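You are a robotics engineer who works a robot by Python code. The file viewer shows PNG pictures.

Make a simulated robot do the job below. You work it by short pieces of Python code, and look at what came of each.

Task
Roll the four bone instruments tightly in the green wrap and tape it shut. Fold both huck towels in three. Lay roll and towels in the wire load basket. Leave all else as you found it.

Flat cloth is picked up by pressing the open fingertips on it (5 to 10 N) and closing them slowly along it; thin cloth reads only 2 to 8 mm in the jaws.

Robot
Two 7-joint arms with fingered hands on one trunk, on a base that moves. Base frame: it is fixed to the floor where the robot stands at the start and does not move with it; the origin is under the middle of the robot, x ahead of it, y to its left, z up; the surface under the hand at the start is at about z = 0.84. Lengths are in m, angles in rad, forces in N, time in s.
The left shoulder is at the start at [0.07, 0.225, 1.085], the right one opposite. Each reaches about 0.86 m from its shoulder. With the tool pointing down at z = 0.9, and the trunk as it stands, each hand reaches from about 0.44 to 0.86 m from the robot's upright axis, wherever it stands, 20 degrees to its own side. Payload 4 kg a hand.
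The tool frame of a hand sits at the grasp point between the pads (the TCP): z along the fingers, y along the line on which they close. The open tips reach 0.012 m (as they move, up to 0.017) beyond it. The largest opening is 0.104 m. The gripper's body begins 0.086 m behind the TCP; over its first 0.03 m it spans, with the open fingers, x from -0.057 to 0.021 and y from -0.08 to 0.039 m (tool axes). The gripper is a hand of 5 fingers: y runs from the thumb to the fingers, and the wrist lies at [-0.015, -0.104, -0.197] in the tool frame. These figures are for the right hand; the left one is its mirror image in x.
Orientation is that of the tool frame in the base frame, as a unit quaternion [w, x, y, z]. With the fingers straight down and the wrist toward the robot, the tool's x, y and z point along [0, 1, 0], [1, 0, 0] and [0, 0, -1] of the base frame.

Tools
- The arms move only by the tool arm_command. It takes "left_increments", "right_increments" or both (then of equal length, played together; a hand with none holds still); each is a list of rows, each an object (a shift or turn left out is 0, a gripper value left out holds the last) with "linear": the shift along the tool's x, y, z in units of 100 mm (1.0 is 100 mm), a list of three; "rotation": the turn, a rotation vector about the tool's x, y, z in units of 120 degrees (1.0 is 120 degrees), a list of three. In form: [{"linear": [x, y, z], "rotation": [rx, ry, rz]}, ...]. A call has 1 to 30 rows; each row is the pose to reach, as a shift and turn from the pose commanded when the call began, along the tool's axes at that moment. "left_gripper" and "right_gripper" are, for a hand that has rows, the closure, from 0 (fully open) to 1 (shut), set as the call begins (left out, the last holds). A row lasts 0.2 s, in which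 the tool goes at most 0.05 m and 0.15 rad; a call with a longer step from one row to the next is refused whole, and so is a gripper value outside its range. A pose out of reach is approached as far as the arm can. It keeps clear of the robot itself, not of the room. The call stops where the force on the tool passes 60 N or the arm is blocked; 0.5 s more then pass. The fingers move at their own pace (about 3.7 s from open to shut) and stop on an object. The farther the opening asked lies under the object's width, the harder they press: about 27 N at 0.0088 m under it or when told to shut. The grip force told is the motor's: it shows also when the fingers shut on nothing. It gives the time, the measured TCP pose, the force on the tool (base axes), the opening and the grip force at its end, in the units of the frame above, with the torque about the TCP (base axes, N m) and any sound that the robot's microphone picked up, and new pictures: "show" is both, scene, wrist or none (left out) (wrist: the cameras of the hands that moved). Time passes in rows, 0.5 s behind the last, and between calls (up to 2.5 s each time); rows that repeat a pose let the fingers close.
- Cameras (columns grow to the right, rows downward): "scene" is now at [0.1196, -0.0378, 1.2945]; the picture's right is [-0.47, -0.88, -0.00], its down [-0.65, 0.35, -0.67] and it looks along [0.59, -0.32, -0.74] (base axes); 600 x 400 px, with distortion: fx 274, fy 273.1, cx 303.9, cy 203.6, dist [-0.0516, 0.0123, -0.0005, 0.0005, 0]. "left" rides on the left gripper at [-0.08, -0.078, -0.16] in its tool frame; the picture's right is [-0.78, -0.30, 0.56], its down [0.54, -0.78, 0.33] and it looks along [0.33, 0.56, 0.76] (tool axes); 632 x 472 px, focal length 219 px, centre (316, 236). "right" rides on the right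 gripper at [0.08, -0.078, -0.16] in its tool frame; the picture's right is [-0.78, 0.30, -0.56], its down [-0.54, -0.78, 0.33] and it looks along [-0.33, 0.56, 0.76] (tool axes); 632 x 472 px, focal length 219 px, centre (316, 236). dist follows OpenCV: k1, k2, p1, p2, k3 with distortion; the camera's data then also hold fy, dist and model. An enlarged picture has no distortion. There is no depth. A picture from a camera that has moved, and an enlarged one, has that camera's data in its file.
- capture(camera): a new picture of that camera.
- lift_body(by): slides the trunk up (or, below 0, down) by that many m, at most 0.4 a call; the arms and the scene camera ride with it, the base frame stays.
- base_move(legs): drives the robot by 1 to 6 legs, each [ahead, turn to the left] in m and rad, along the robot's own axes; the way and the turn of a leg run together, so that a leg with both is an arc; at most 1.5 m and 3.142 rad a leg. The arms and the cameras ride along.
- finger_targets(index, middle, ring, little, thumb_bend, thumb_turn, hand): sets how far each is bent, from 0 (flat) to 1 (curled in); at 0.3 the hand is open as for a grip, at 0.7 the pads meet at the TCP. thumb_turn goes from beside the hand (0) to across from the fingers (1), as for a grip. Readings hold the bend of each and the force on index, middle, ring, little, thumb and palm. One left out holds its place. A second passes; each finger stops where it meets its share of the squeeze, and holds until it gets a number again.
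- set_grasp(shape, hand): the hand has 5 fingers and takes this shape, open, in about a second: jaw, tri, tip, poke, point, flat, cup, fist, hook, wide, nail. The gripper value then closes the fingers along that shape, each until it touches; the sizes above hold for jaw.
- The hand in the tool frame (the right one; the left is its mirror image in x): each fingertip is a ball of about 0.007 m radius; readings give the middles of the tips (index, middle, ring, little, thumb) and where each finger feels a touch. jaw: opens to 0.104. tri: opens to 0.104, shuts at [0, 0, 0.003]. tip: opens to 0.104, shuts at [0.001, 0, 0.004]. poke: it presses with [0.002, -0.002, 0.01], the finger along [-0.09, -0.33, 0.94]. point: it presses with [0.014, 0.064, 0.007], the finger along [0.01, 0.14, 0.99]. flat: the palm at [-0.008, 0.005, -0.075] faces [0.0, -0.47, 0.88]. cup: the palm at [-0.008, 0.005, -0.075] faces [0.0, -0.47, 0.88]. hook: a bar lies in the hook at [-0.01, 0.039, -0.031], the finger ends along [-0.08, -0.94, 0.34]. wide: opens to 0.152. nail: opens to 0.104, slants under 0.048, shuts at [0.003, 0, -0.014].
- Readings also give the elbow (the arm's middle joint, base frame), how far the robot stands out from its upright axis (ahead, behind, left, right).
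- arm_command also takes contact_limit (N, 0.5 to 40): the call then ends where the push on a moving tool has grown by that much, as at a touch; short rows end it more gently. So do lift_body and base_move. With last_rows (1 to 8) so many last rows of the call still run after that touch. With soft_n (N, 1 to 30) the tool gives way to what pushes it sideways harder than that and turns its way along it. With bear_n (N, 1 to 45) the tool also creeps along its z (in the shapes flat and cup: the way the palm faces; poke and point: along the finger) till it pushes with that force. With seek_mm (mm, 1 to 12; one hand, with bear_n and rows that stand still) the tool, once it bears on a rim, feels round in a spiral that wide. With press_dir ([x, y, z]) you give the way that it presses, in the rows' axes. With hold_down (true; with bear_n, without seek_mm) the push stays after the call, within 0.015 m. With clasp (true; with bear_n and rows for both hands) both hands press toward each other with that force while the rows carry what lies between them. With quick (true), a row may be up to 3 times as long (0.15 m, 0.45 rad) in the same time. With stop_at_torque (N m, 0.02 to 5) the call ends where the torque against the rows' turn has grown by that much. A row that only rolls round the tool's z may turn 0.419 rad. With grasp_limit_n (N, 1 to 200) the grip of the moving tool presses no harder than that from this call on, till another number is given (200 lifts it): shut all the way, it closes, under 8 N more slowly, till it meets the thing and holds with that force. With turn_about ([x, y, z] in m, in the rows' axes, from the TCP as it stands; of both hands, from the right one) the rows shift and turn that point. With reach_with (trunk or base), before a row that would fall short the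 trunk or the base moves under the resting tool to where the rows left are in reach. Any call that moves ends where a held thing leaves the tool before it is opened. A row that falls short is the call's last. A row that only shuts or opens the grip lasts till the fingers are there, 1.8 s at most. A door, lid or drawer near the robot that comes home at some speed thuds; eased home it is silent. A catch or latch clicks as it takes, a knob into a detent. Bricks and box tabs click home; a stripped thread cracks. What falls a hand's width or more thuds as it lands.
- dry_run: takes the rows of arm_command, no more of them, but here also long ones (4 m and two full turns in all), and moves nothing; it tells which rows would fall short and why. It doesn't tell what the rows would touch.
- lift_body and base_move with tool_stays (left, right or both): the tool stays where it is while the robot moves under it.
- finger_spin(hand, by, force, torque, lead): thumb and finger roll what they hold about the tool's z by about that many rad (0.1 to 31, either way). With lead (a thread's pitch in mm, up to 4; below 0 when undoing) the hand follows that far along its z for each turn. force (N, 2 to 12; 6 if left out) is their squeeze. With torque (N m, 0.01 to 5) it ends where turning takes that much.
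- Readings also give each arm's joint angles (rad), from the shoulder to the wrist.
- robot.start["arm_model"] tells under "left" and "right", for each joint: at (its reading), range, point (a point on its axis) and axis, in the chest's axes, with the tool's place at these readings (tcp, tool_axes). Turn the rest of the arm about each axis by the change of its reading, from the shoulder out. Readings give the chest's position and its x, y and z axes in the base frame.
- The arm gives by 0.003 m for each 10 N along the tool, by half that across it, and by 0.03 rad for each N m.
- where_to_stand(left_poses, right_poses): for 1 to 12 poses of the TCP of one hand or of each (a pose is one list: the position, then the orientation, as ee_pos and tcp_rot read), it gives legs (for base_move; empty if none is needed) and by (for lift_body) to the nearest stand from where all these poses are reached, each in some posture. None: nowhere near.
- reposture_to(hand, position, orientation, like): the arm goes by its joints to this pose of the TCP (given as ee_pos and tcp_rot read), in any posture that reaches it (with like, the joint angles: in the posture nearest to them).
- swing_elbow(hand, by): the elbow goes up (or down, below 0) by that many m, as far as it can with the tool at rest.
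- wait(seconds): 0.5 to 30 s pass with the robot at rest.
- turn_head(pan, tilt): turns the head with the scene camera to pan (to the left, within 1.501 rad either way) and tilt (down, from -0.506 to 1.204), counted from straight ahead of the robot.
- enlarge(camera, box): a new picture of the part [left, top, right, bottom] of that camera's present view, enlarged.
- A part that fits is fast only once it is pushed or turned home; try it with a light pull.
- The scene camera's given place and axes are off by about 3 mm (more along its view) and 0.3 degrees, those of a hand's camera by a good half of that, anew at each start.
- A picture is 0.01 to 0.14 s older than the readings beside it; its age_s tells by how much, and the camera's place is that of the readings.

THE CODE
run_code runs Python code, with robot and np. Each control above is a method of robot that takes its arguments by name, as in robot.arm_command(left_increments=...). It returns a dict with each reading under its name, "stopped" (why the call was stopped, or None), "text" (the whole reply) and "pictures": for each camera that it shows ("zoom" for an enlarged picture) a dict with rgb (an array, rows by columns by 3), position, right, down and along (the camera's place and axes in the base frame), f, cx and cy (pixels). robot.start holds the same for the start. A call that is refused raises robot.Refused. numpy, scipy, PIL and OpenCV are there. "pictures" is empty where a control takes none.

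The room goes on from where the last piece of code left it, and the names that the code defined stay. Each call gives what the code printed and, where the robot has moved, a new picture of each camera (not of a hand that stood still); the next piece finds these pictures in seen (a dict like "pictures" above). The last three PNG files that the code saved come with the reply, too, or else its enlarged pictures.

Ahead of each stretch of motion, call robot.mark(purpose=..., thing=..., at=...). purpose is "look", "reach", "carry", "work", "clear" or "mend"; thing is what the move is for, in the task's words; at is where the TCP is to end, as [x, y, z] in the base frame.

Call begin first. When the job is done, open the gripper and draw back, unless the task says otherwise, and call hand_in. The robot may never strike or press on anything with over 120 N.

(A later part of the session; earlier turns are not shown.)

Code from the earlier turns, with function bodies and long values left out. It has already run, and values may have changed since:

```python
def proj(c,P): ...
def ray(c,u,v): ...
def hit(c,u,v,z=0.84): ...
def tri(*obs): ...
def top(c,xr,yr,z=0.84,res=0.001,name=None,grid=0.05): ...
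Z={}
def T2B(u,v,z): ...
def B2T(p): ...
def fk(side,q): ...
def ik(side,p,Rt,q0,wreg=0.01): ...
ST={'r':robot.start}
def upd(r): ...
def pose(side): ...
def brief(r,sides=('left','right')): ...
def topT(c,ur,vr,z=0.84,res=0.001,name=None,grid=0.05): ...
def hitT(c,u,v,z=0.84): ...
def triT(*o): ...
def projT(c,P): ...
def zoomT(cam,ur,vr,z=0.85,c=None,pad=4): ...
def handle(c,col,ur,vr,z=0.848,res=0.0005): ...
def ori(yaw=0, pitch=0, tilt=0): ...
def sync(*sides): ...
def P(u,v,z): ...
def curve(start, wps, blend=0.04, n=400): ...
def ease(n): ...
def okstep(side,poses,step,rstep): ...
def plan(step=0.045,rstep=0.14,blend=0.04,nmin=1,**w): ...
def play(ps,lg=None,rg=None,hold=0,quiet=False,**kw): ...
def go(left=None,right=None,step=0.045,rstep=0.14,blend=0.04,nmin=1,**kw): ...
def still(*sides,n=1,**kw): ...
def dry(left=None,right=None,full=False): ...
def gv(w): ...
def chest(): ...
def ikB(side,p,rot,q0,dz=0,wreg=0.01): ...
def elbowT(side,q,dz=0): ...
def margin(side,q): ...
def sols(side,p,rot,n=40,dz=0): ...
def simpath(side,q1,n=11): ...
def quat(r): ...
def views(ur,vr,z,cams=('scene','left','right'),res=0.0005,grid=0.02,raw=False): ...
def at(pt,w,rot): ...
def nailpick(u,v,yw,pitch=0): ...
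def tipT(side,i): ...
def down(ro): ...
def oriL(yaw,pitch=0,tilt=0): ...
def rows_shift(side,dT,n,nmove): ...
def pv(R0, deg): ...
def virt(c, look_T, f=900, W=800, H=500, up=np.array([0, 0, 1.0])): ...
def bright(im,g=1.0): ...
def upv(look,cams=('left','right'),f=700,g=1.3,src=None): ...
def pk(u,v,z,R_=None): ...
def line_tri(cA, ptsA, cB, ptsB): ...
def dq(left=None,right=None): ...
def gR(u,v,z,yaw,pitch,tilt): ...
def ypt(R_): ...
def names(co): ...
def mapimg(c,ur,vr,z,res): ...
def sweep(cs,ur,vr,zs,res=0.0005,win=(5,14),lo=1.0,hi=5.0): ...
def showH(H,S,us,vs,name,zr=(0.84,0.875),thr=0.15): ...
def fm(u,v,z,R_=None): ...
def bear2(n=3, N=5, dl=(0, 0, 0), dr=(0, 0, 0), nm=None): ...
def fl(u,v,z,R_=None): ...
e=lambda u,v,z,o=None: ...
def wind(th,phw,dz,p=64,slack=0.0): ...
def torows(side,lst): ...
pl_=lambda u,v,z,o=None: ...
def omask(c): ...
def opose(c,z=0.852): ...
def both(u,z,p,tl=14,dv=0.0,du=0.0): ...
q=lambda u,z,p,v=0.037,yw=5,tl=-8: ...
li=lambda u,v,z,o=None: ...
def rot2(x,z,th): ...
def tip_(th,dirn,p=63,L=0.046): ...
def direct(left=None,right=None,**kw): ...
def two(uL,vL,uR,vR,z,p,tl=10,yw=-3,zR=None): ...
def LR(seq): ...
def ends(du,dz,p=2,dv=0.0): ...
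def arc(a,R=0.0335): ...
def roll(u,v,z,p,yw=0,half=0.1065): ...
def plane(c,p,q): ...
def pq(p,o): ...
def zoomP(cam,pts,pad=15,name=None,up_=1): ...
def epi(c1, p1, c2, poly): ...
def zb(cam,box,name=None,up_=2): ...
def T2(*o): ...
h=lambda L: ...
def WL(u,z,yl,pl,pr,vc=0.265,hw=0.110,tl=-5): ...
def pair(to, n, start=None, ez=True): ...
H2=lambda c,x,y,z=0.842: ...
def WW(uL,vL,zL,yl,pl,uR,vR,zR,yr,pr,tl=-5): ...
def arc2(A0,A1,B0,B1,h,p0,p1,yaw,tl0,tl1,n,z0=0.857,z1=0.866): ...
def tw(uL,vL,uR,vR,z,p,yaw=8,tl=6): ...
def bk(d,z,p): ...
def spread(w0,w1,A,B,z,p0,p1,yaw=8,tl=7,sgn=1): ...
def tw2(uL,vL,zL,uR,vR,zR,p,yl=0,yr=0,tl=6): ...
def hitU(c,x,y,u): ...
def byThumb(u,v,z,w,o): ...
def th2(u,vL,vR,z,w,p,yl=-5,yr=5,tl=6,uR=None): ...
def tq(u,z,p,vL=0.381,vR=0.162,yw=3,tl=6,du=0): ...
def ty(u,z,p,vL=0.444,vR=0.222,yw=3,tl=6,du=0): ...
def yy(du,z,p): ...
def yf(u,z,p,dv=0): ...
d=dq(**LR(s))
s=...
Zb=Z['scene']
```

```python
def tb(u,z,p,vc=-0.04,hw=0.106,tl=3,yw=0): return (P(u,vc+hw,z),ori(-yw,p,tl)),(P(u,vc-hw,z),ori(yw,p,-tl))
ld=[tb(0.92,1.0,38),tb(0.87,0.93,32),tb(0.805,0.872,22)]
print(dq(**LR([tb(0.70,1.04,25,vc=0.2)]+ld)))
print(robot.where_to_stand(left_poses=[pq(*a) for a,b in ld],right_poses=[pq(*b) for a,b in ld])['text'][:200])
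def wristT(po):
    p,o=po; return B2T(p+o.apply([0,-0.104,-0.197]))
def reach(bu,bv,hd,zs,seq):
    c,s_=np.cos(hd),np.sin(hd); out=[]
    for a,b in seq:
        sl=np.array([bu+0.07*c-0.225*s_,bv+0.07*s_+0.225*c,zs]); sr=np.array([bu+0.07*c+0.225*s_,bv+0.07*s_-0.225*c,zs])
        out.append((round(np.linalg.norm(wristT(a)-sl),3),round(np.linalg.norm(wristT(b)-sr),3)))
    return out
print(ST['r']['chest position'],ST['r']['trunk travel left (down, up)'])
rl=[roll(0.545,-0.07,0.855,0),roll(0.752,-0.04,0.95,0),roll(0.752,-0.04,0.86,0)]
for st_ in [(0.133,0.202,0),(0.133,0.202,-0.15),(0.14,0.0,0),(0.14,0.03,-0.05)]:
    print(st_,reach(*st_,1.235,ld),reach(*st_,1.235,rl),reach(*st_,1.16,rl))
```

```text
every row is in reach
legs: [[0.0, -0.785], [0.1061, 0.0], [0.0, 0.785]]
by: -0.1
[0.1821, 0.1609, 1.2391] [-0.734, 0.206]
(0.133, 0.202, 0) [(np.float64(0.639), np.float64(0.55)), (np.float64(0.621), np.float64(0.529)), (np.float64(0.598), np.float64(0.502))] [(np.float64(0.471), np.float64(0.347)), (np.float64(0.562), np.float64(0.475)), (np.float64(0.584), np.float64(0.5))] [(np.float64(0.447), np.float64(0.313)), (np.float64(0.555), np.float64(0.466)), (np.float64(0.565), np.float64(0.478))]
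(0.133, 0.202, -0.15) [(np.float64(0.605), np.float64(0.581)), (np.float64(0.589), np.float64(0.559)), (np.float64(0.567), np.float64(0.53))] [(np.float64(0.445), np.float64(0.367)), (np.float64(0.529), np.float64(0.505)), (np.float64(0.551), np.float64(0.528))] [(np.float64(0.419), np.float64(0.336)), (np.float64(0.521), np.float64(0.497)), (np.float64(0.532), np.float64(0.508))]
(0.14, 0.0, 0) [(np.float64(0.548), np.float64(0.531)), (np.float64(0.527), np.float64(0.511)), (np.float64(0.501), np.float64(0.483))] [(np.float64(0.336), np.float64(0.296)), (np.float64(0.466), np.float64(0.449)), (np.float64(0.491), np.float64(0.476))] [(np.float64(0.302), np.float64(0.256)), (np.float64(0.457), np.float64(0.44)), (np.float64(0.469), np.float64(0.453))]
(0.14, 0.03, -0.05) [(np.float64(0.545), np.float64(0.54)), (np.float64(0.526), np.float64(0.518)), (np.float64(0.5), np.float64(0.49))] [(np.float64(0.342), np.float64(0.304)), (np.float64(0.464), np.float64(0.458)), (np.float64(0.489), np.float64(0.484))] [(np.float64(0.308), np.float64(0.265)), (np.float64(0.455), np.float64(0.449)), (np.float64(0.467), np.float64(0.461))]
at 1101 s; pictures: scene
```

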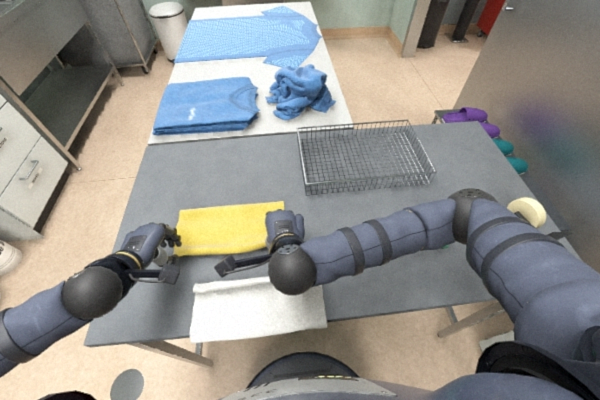

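```python
def yc(u,z,p): return (P(u,0.446,z),ori(0,p,4)),(P(u,0.231,z),ori(0,p,-4))
s=[yc(0.62,0.905,5),yc(0.684,0.892,-2),yc(0.684,0.859,-3)]
d=dq(**LR(s)); print(d)
if 'every' in d:
    robot.mark(purpose='reach',thing='yellow huck towel',at=P(0.684,0.338,0.856).tolist())
    go(**LR(s),step=0.018,blend=0.02,lg=gv(0.034),rg=gv(0.034))
    print([tipT(s_,i).round(4) for s_ in ('left','right') for i in (0,1,4)])
    zb('left',[280,210,420,340]); zb('right',[210,210,350,340]);
```

```text
every row is in reach
t 1103.4 stopped None
  left T [0.6837 0.4451 0.8592] F [-2.1, 0.4, 0.6] w 0.0344 g 0.2 ff [0.0, 0.1, 0.1, 0.0, 0.1, 0.0] q [0.517, 0.806, -0.719, 1.81, 0.595, -1.175, 0.747]
  right T [0.6838 0.2305 0.8595] F [-1.5, 0.6, -0.2] w 0.034 g 0.0 ff [0.0, 0.0, 0.0, 0.0, 0.0, 0.0] q [1.079, 0.257, -1.497, 1.559, 0.525, -1.309, 1.408]
[array([0.7075, 0.4388, 0.8552]), array([0.708 , 0.4559, 0.8528]), array([0.6577, 0.4448, 0.8574]), array([0.7073, 0.2366, 0.8541]), array([0.709 , 0.2198, 0.8535]), array([0.6591, 0.2311, 0.8581])]
at 1103 s; pictures: scene, right, left, v_left.png, v_right.png
```

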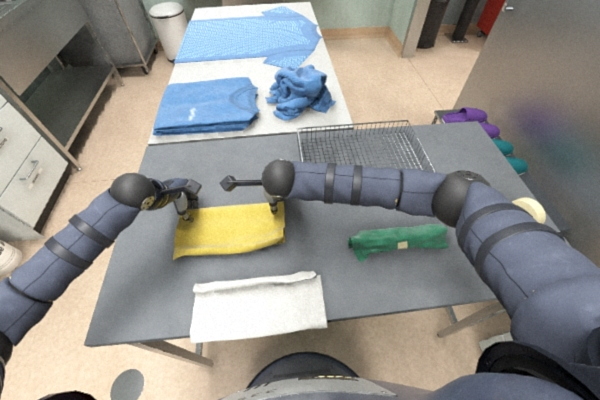

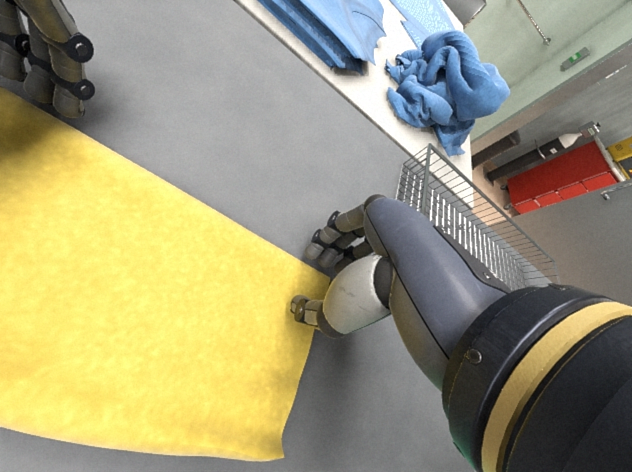

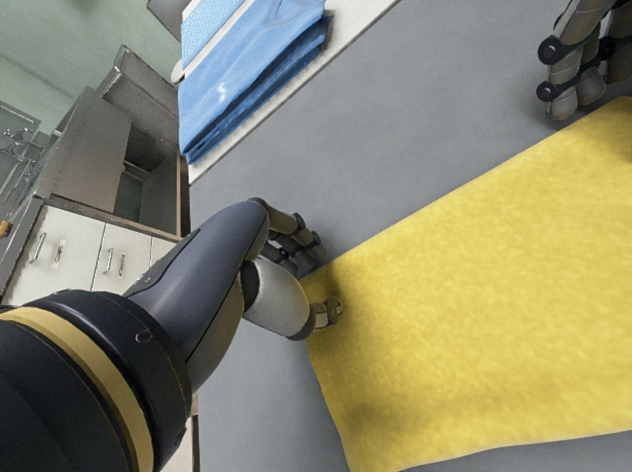

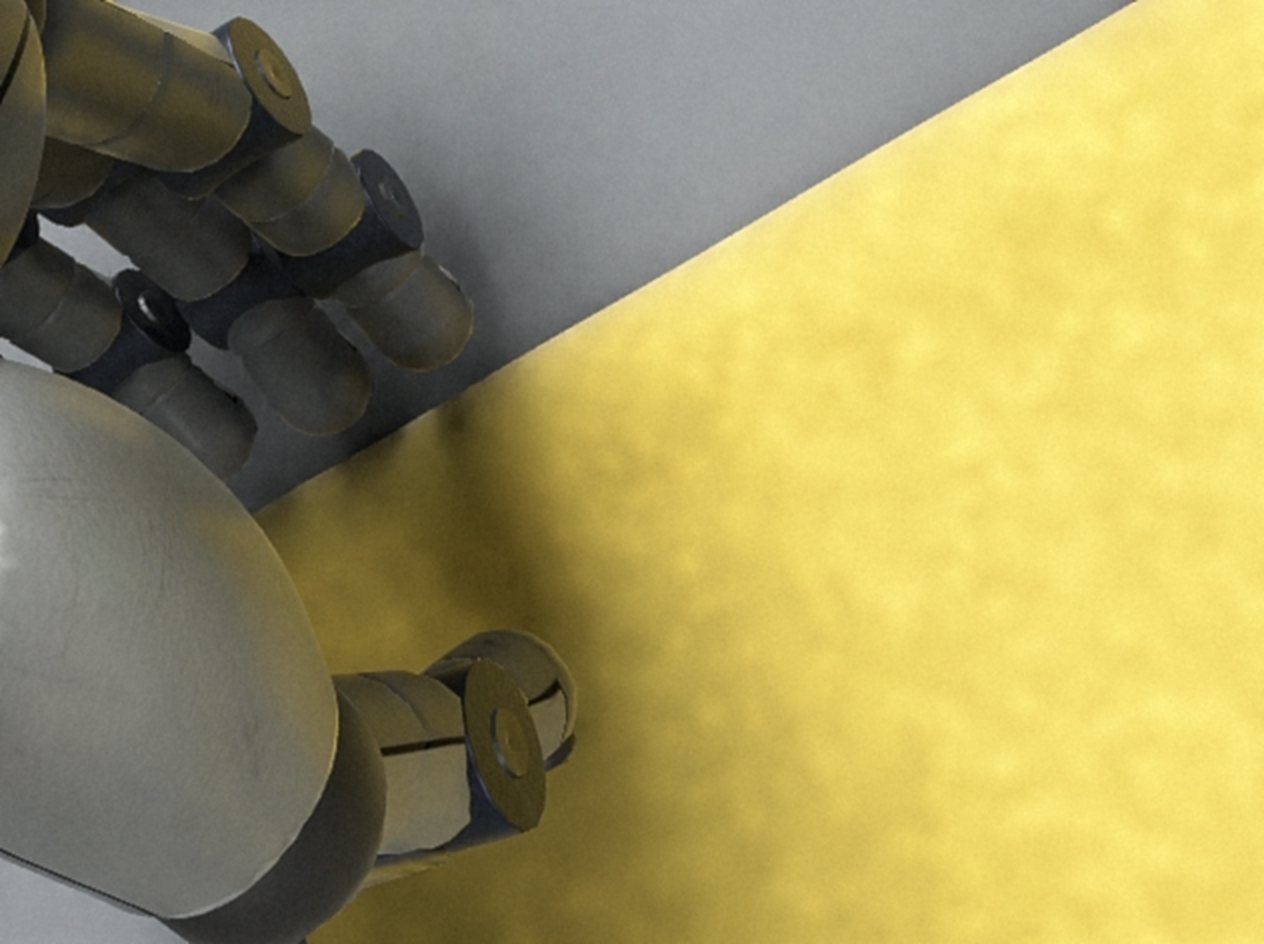

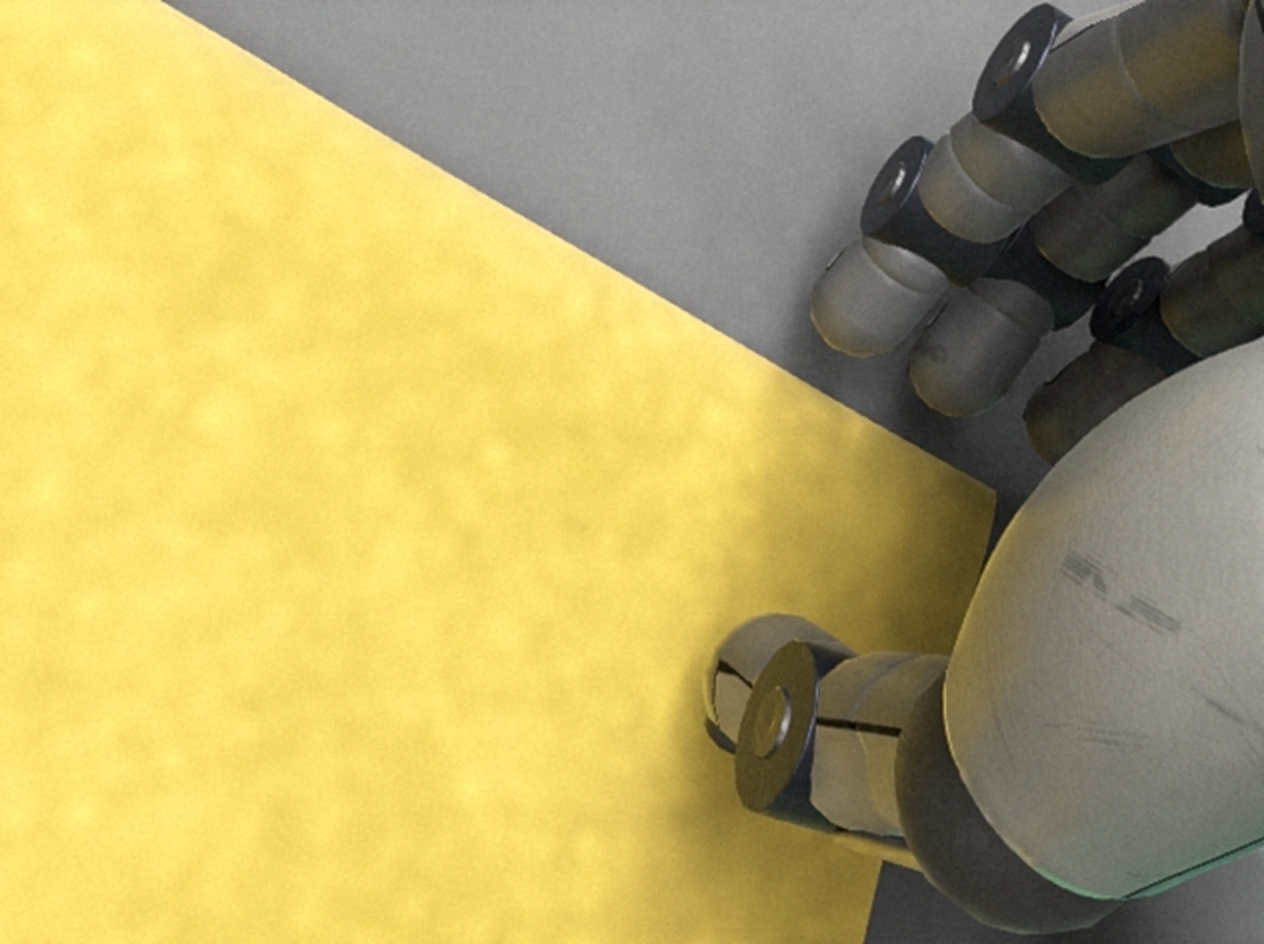

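```python
robot.mark(purpose='reach',thing='yellow huck towel',at=P(0.676,0.338,0.854).tolist())
direct(**LR([yc(0.682,0.856,-3),yc(0.681,0.8545,-3),yc(0.681,0.854,-3)]),bear_n=6); sync()
s=[yc(0.681-0.0006*k,0.854,min(0,-3+k)) for k in range(1,12)]
direct(**LR(s),bear_n=6,lg=1.0,rg=1.0,grasp_limit_n=7); sync()
still('left','right',n=2,bear_n=4,lg=1.0,rg=1.0,grasp_limit_n=22); sync()
robot.mark(purpose='carry',thing='yellow huck towel',at=P(0.65,0.338,0.93).tolist())
go(**LR([yc(0.655,0.925,10)]),step=0.018)
zb('left',[280,130,560,400]); zb('right',[70,130,350,400]); zoomP('scene',[(0.54,0.5,0.84),(0.72,0.18,0.93),(0.54,0.18,0.84),(0.72,0.5,0.93)],pad=5,up_=2);
```

```text
t 1104.4 stopped None
  left T [0.6817 0.4463 0.8531] F [-1.4, -1.4, 6.0] w 0.0352 g 0.0 ff [0.0, 5.5, 0.1, 0.0, 0.0, 0.1] q [0.497, 0.806, -0.719, 1.808, 0.569, -1.157, 0.763]
  right T [0.6821 0.2317 0.853 ] F [2.6, 0.3, 7.5] w 0.0352 g 0.1 ff [0.1, 6.9, 0.0, 0.1, 0.0, 0.0] q [1.063, 0.253, -1.503, 1.553, 0.499, -1.299, 1.419]
t 1106.9 stopped None
  left T [0.6743 0.445  0.8546] F [-1.7, -3.6, 5.5] w 0.0 g 6.5 ff [0.1, 1.7, 0.0, 0.1, 0.1, 0.0] q [0.45, 0.833, -0.709, 1.859, 0.525, -1.115, 0.794]
  right T [0.6733 0.2321 0.8533] F [0.2, -0.2, 5.9] w 0.0 g 6.6 ff [0.0, 0.1, 0.0, 0.0, 0.1, 0.0] q [1.047, 0.265, -1.513, 1.602, 0.445, -1.312, 1.456]
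t 1107.8 stopped None
  left T [0.6737 0.4455 0.8544] F [-0.8, -2.8, 4.2] w 0.0 g 21.4 ff [0.0, 1.8, 0.1, 0.0, 0.1, 0.1] q [0.449, 0.834, -0.707, 1.864, 0.525, -1.117, 0.796]
  right T [0.6734 0.2327 0.8526] F [0.4, 1.6, 2.9] w 0.0 g 21.9 ff [0.1, 2.4, 0.1, 0.0, 0.1, 0.1] q [1.047, 0.265, -1.515, 1.602, 0.443, -1.314, 1.456]
t 1109.5 stopped None
  left T [0.6547 0.4464 0.922 ] F [-2.1, -1.8, 0.2] w 0.0 g 22.4 ff [0.0, 0.0, 0.1, 0.0, 0.1, 0.0] q [0.372, 0.949, -0.616, 2.124, 0.422, -1.141, 0.916]
  right T [0.6541 0.2297 0.9226] F [-1.0, 0.7, -2.9] w 0.0 g 21.9 ff [0.1, 0.1, 0.1, 0.0, 0.0, 0.0] q [1.105, 0.307, -1.524, 1.864, 0.304, -1.517, 1.555]
at 1110 s; pictures: scene, right, left, v_left.png, v_right.png, v_scene.png
```

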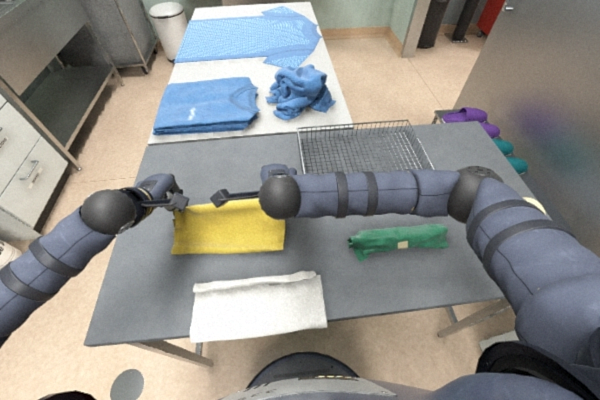

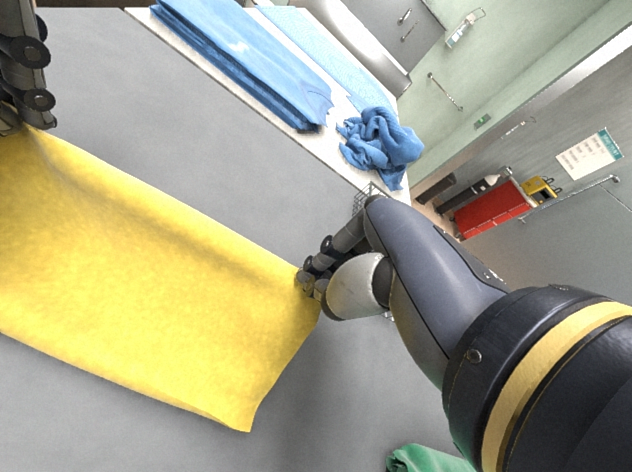

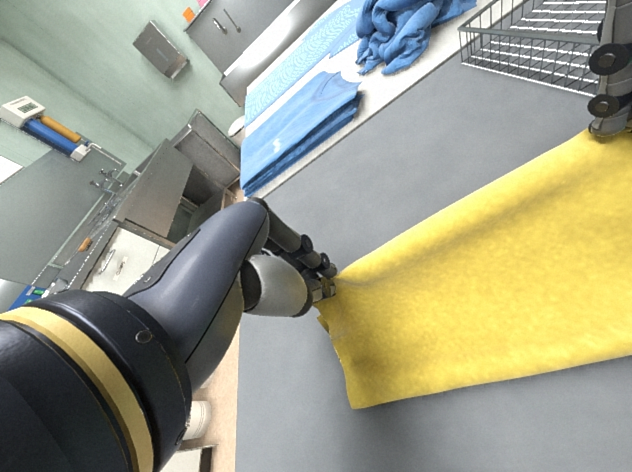

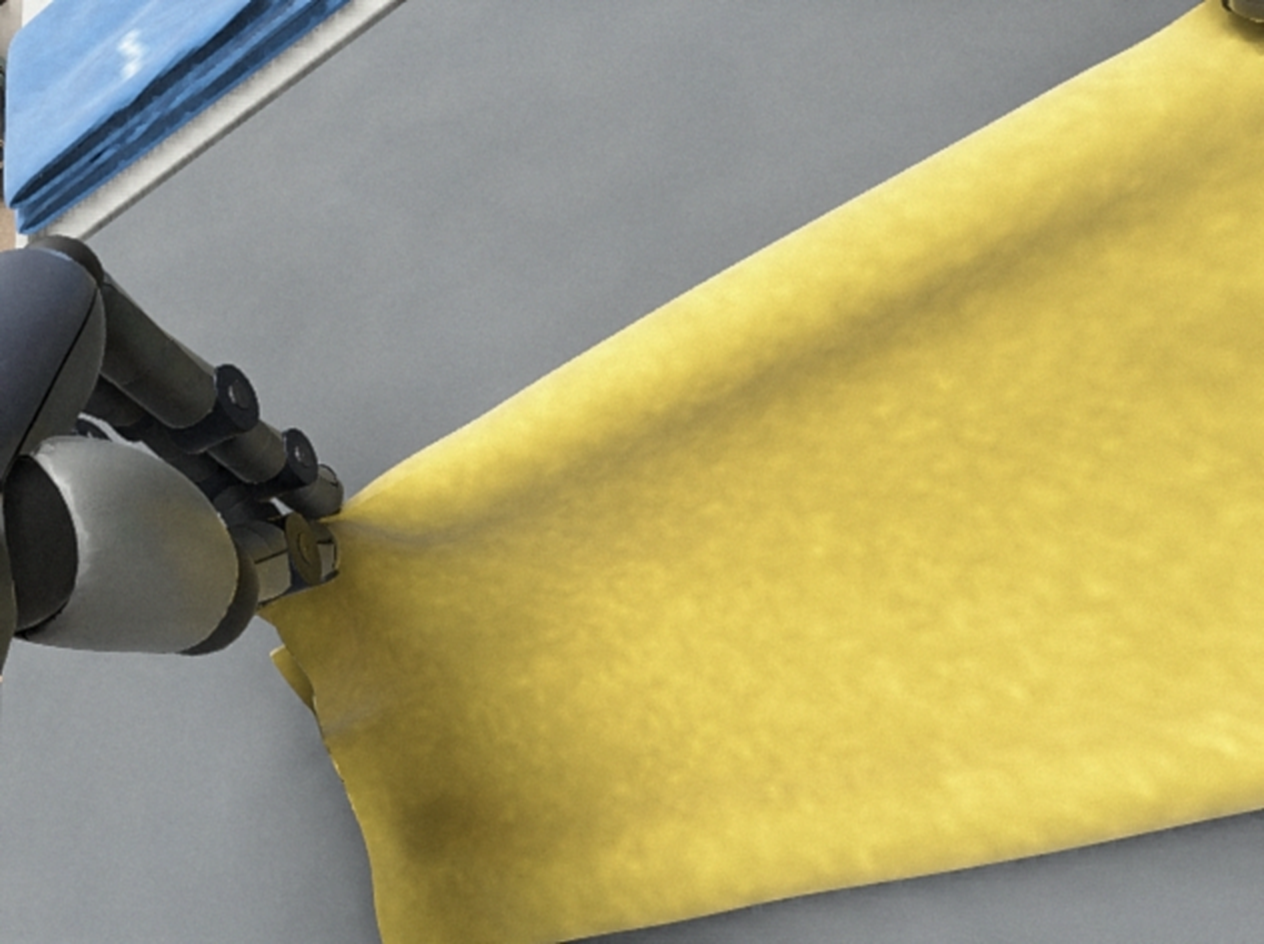

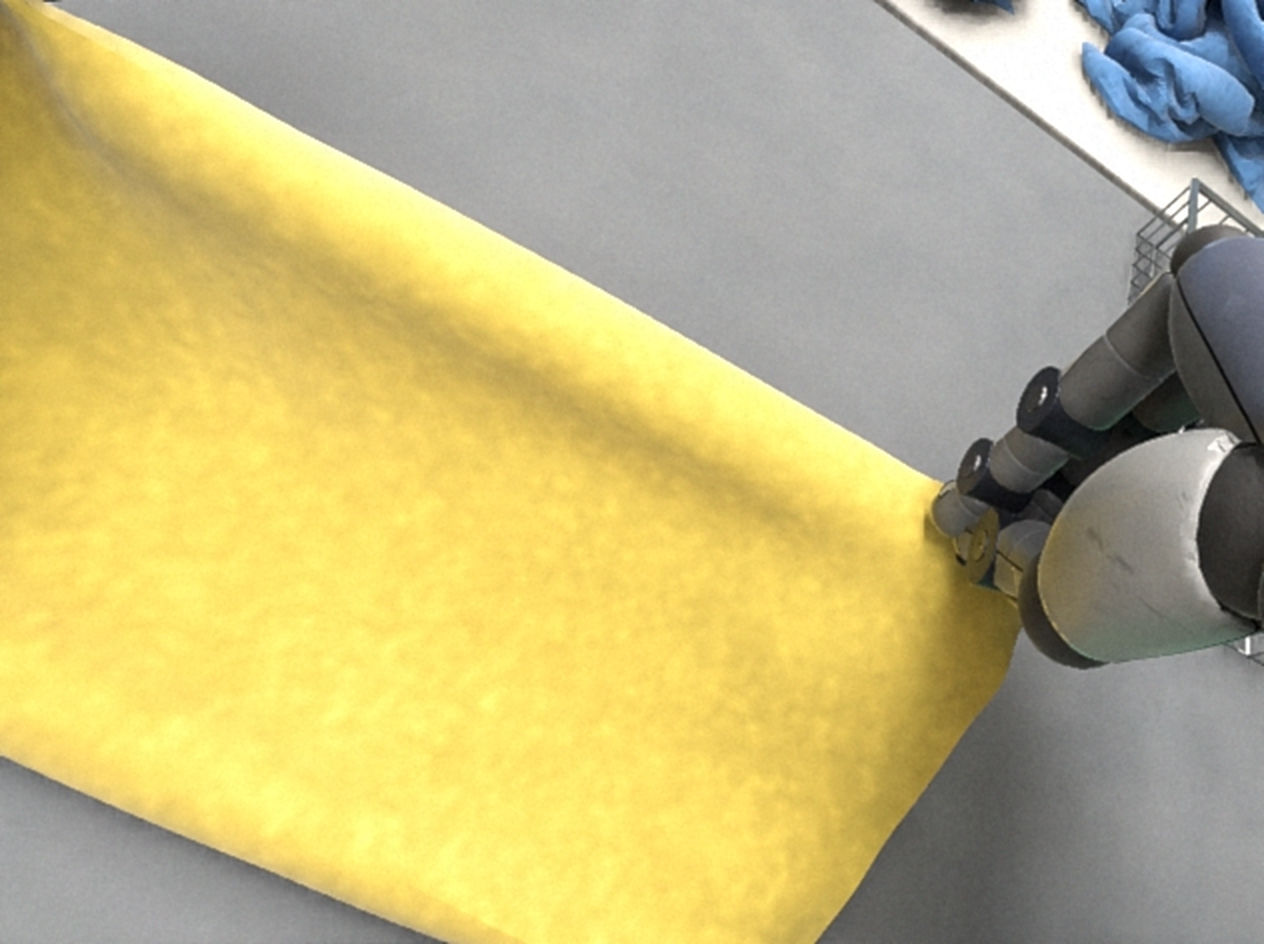

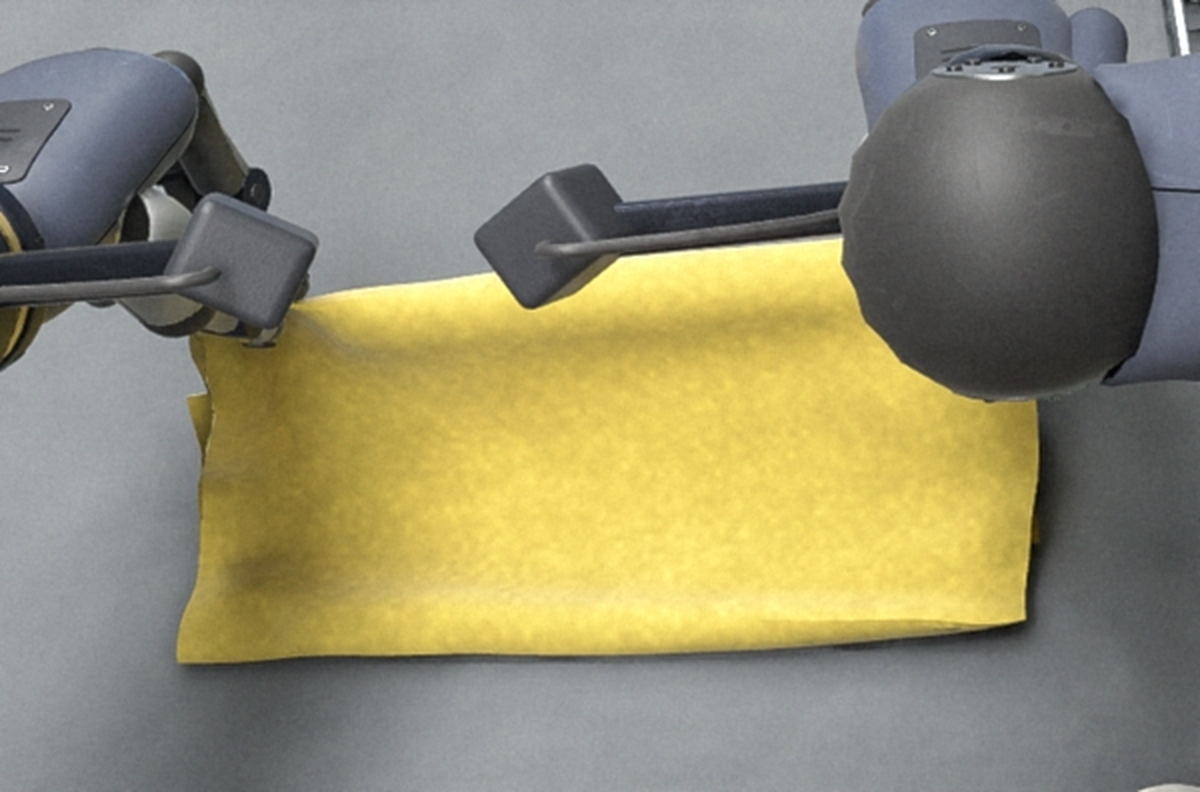

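```python
print(T2(('scene',189,397),('left',270,653)), B2T(pose('left')[0]))
zb('left',[295,270,375,370]); zoomP('scene',[(0.58,0.49,0.84),(0.67,0.44,0.93),(0.58,0.44,0.84),(0.67,0.49,0.93)],pad=6,up_=2); zb('right',[265,245,355,340]);
print(ST['r']['right_fingertips'],ST['r']['right_bend'],ST['r']['left_fingertips'])
```

```text
(array([0.6362, 0.4708, 0.8934]), array([0.0032, 0.0032])) [0.6547 0.4464 0.922 ]
[[0.0057, -0.002, 0.0031], [-0.013, 0.002, 0.0045], [-0.0275, 0.0008, 0.0001], [-0.0421, 0.0023, -0.013], [-0.0028, -0.0044, 0.0016]] [0.71, 0.71, 0.72, 0.72, 0.69, 1.0] [[-0.0083, 0.0039, 0.005], [0.0106, 0.0052, 0.0049], [0.0284, -0.0004, -0.0007], [0.0412, 0.0007, -0.0118], [-0.0003, -0.0078, 0.0038]]
at 1110 s; pictures: v_left.png, v_scene.png, v_right.png
```

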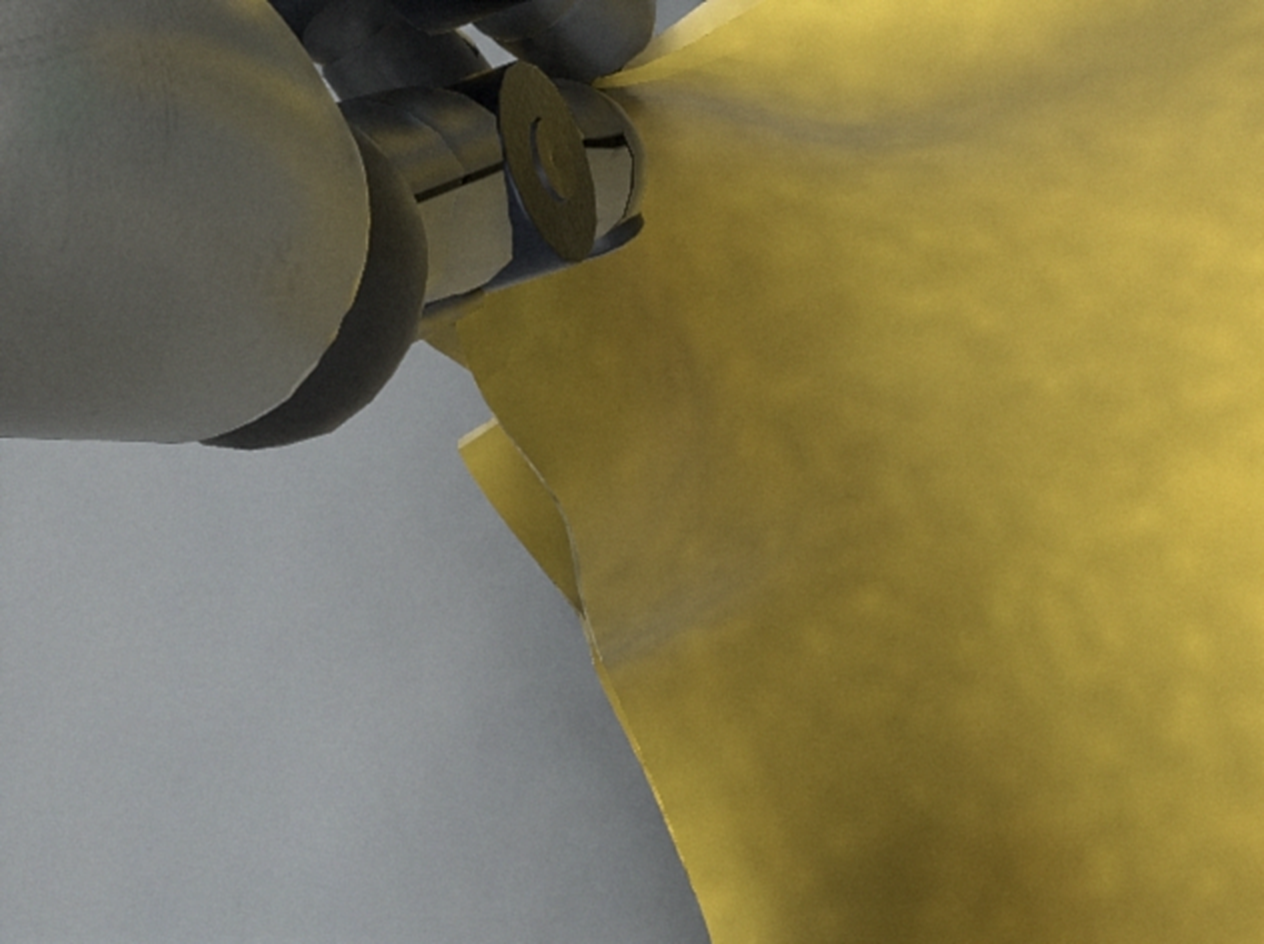

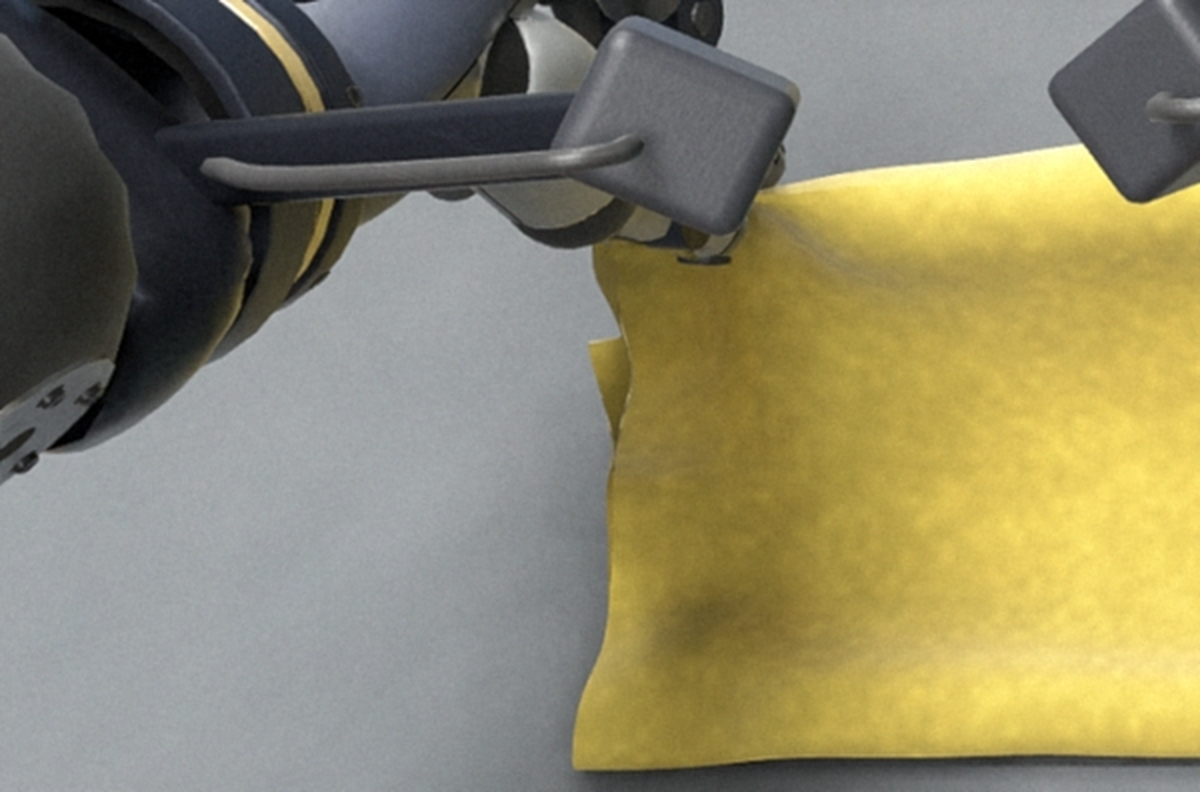

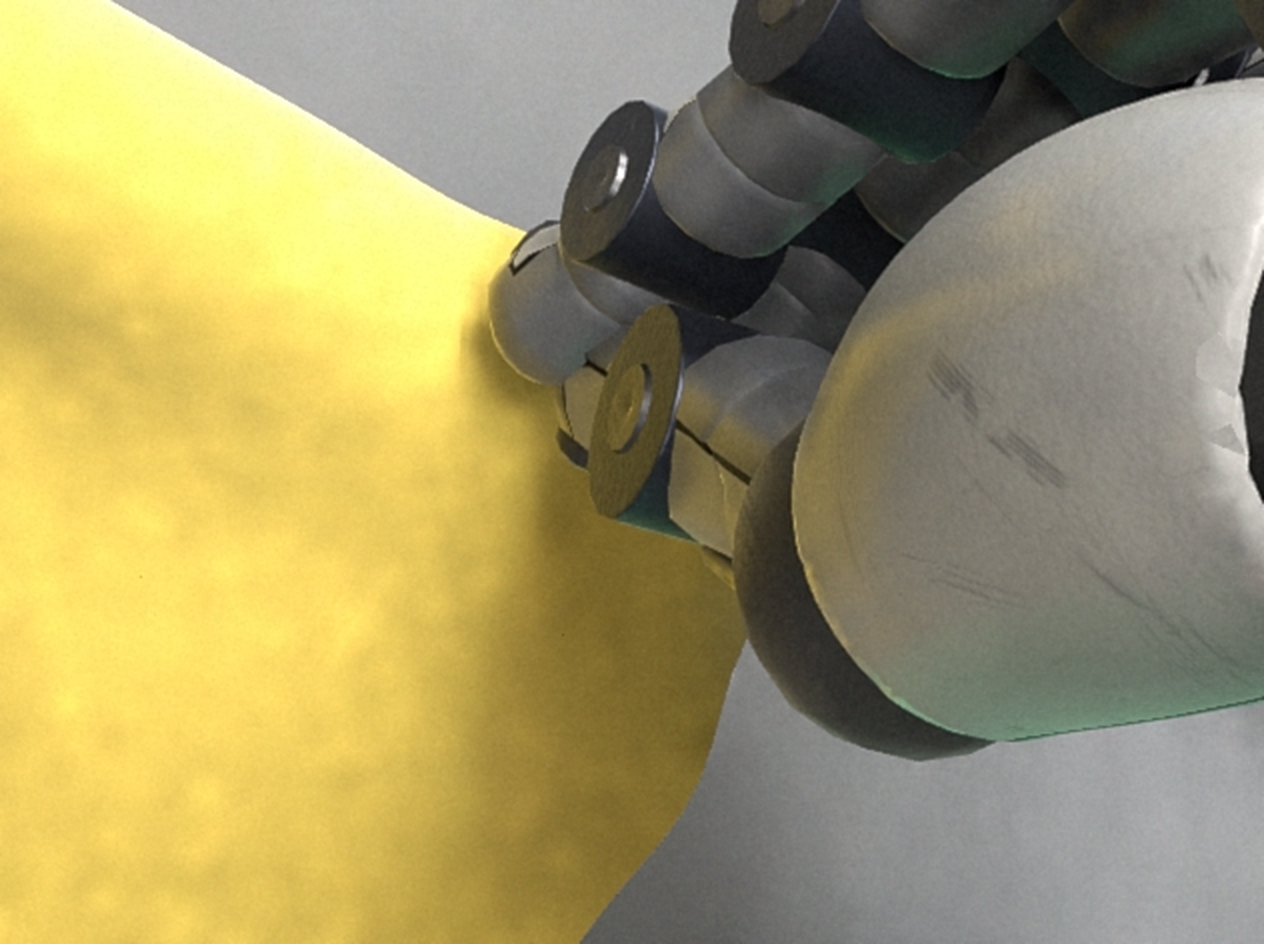

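```python
robot.mark(purpose='mend',thing='yellow huck towel',at=P(0.678,0.338,0.868).tolist())
go(**LR([yc(0.672,0.89,0),yc(0.679,0.866,-10)]),step=0.016)
s=[yc(0.680,0.867,-10),yc(0.682,0.869,-10),yc(0.685,0.873,-10),yc(0.688,0.882,-9),yc(0.687,0.895,-7),yc(0.675,0.908,-4),yc(0.65,0.914,0),yc(0.62,0.914,4),yc(0.595,0.912,7),yc(0.58,0.908,9)]
direct(**LR(s),lg=gv(0.028),rg=gv(0.028))
views((0.50,0.78),(0.16,0.53),0.85,cams=('scene',),res=0.0004); zb('left',[280,100,632,380]); zb('right',[0,100,350,380]);
```

```text
t 1112.0 stopped None
  left T [0.6797 0.446  0.866 ] F [-2.9, -0.7, 0.5] w 0.0 g 22.5 ff [0.1, 0.1, 0.0, 0.0, 0.0, 0.0] q [0.583, 0.775, -0.71, 1.754, 0.71, -1.304, 0.688]
  right T [0.6793 0.2316 0.8657] F [-2.4, 1.8, 0.2] w 0.0 g 21.6 ff [0.0, 0.1, 0.1, 0.0, 0.0, 0.1] q [1.091, 0.239, -1.438, 1.504, 0.674, -1.339, 1.314]
t 1114.5 stopped None
  left T [0.579  0.4468 0.9079] F [-2.0, -0.7, 1.0] w 0.03 g 0.0 ff [0.0, 0.1, 0.0, 0.1, 0.1, 0.1] q [0.152, 1.098, -0.597, 2.332, 0.295, -1.119, 1.094]
  right T [0.5796 0.2306 0.9074] F [0.5, 0.0, 1.1] w 0.0288 g 0.0 ff [0.0, 0.1, 0.0, 0.0, 0.0, 0.1] q [1.047, 0.307, -1.613, 2.049, 0.23, -1.667, 1.682]
at 1114 s; pictures: scene, right, left, v_scene.png, v_left.png, v_right.png
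```

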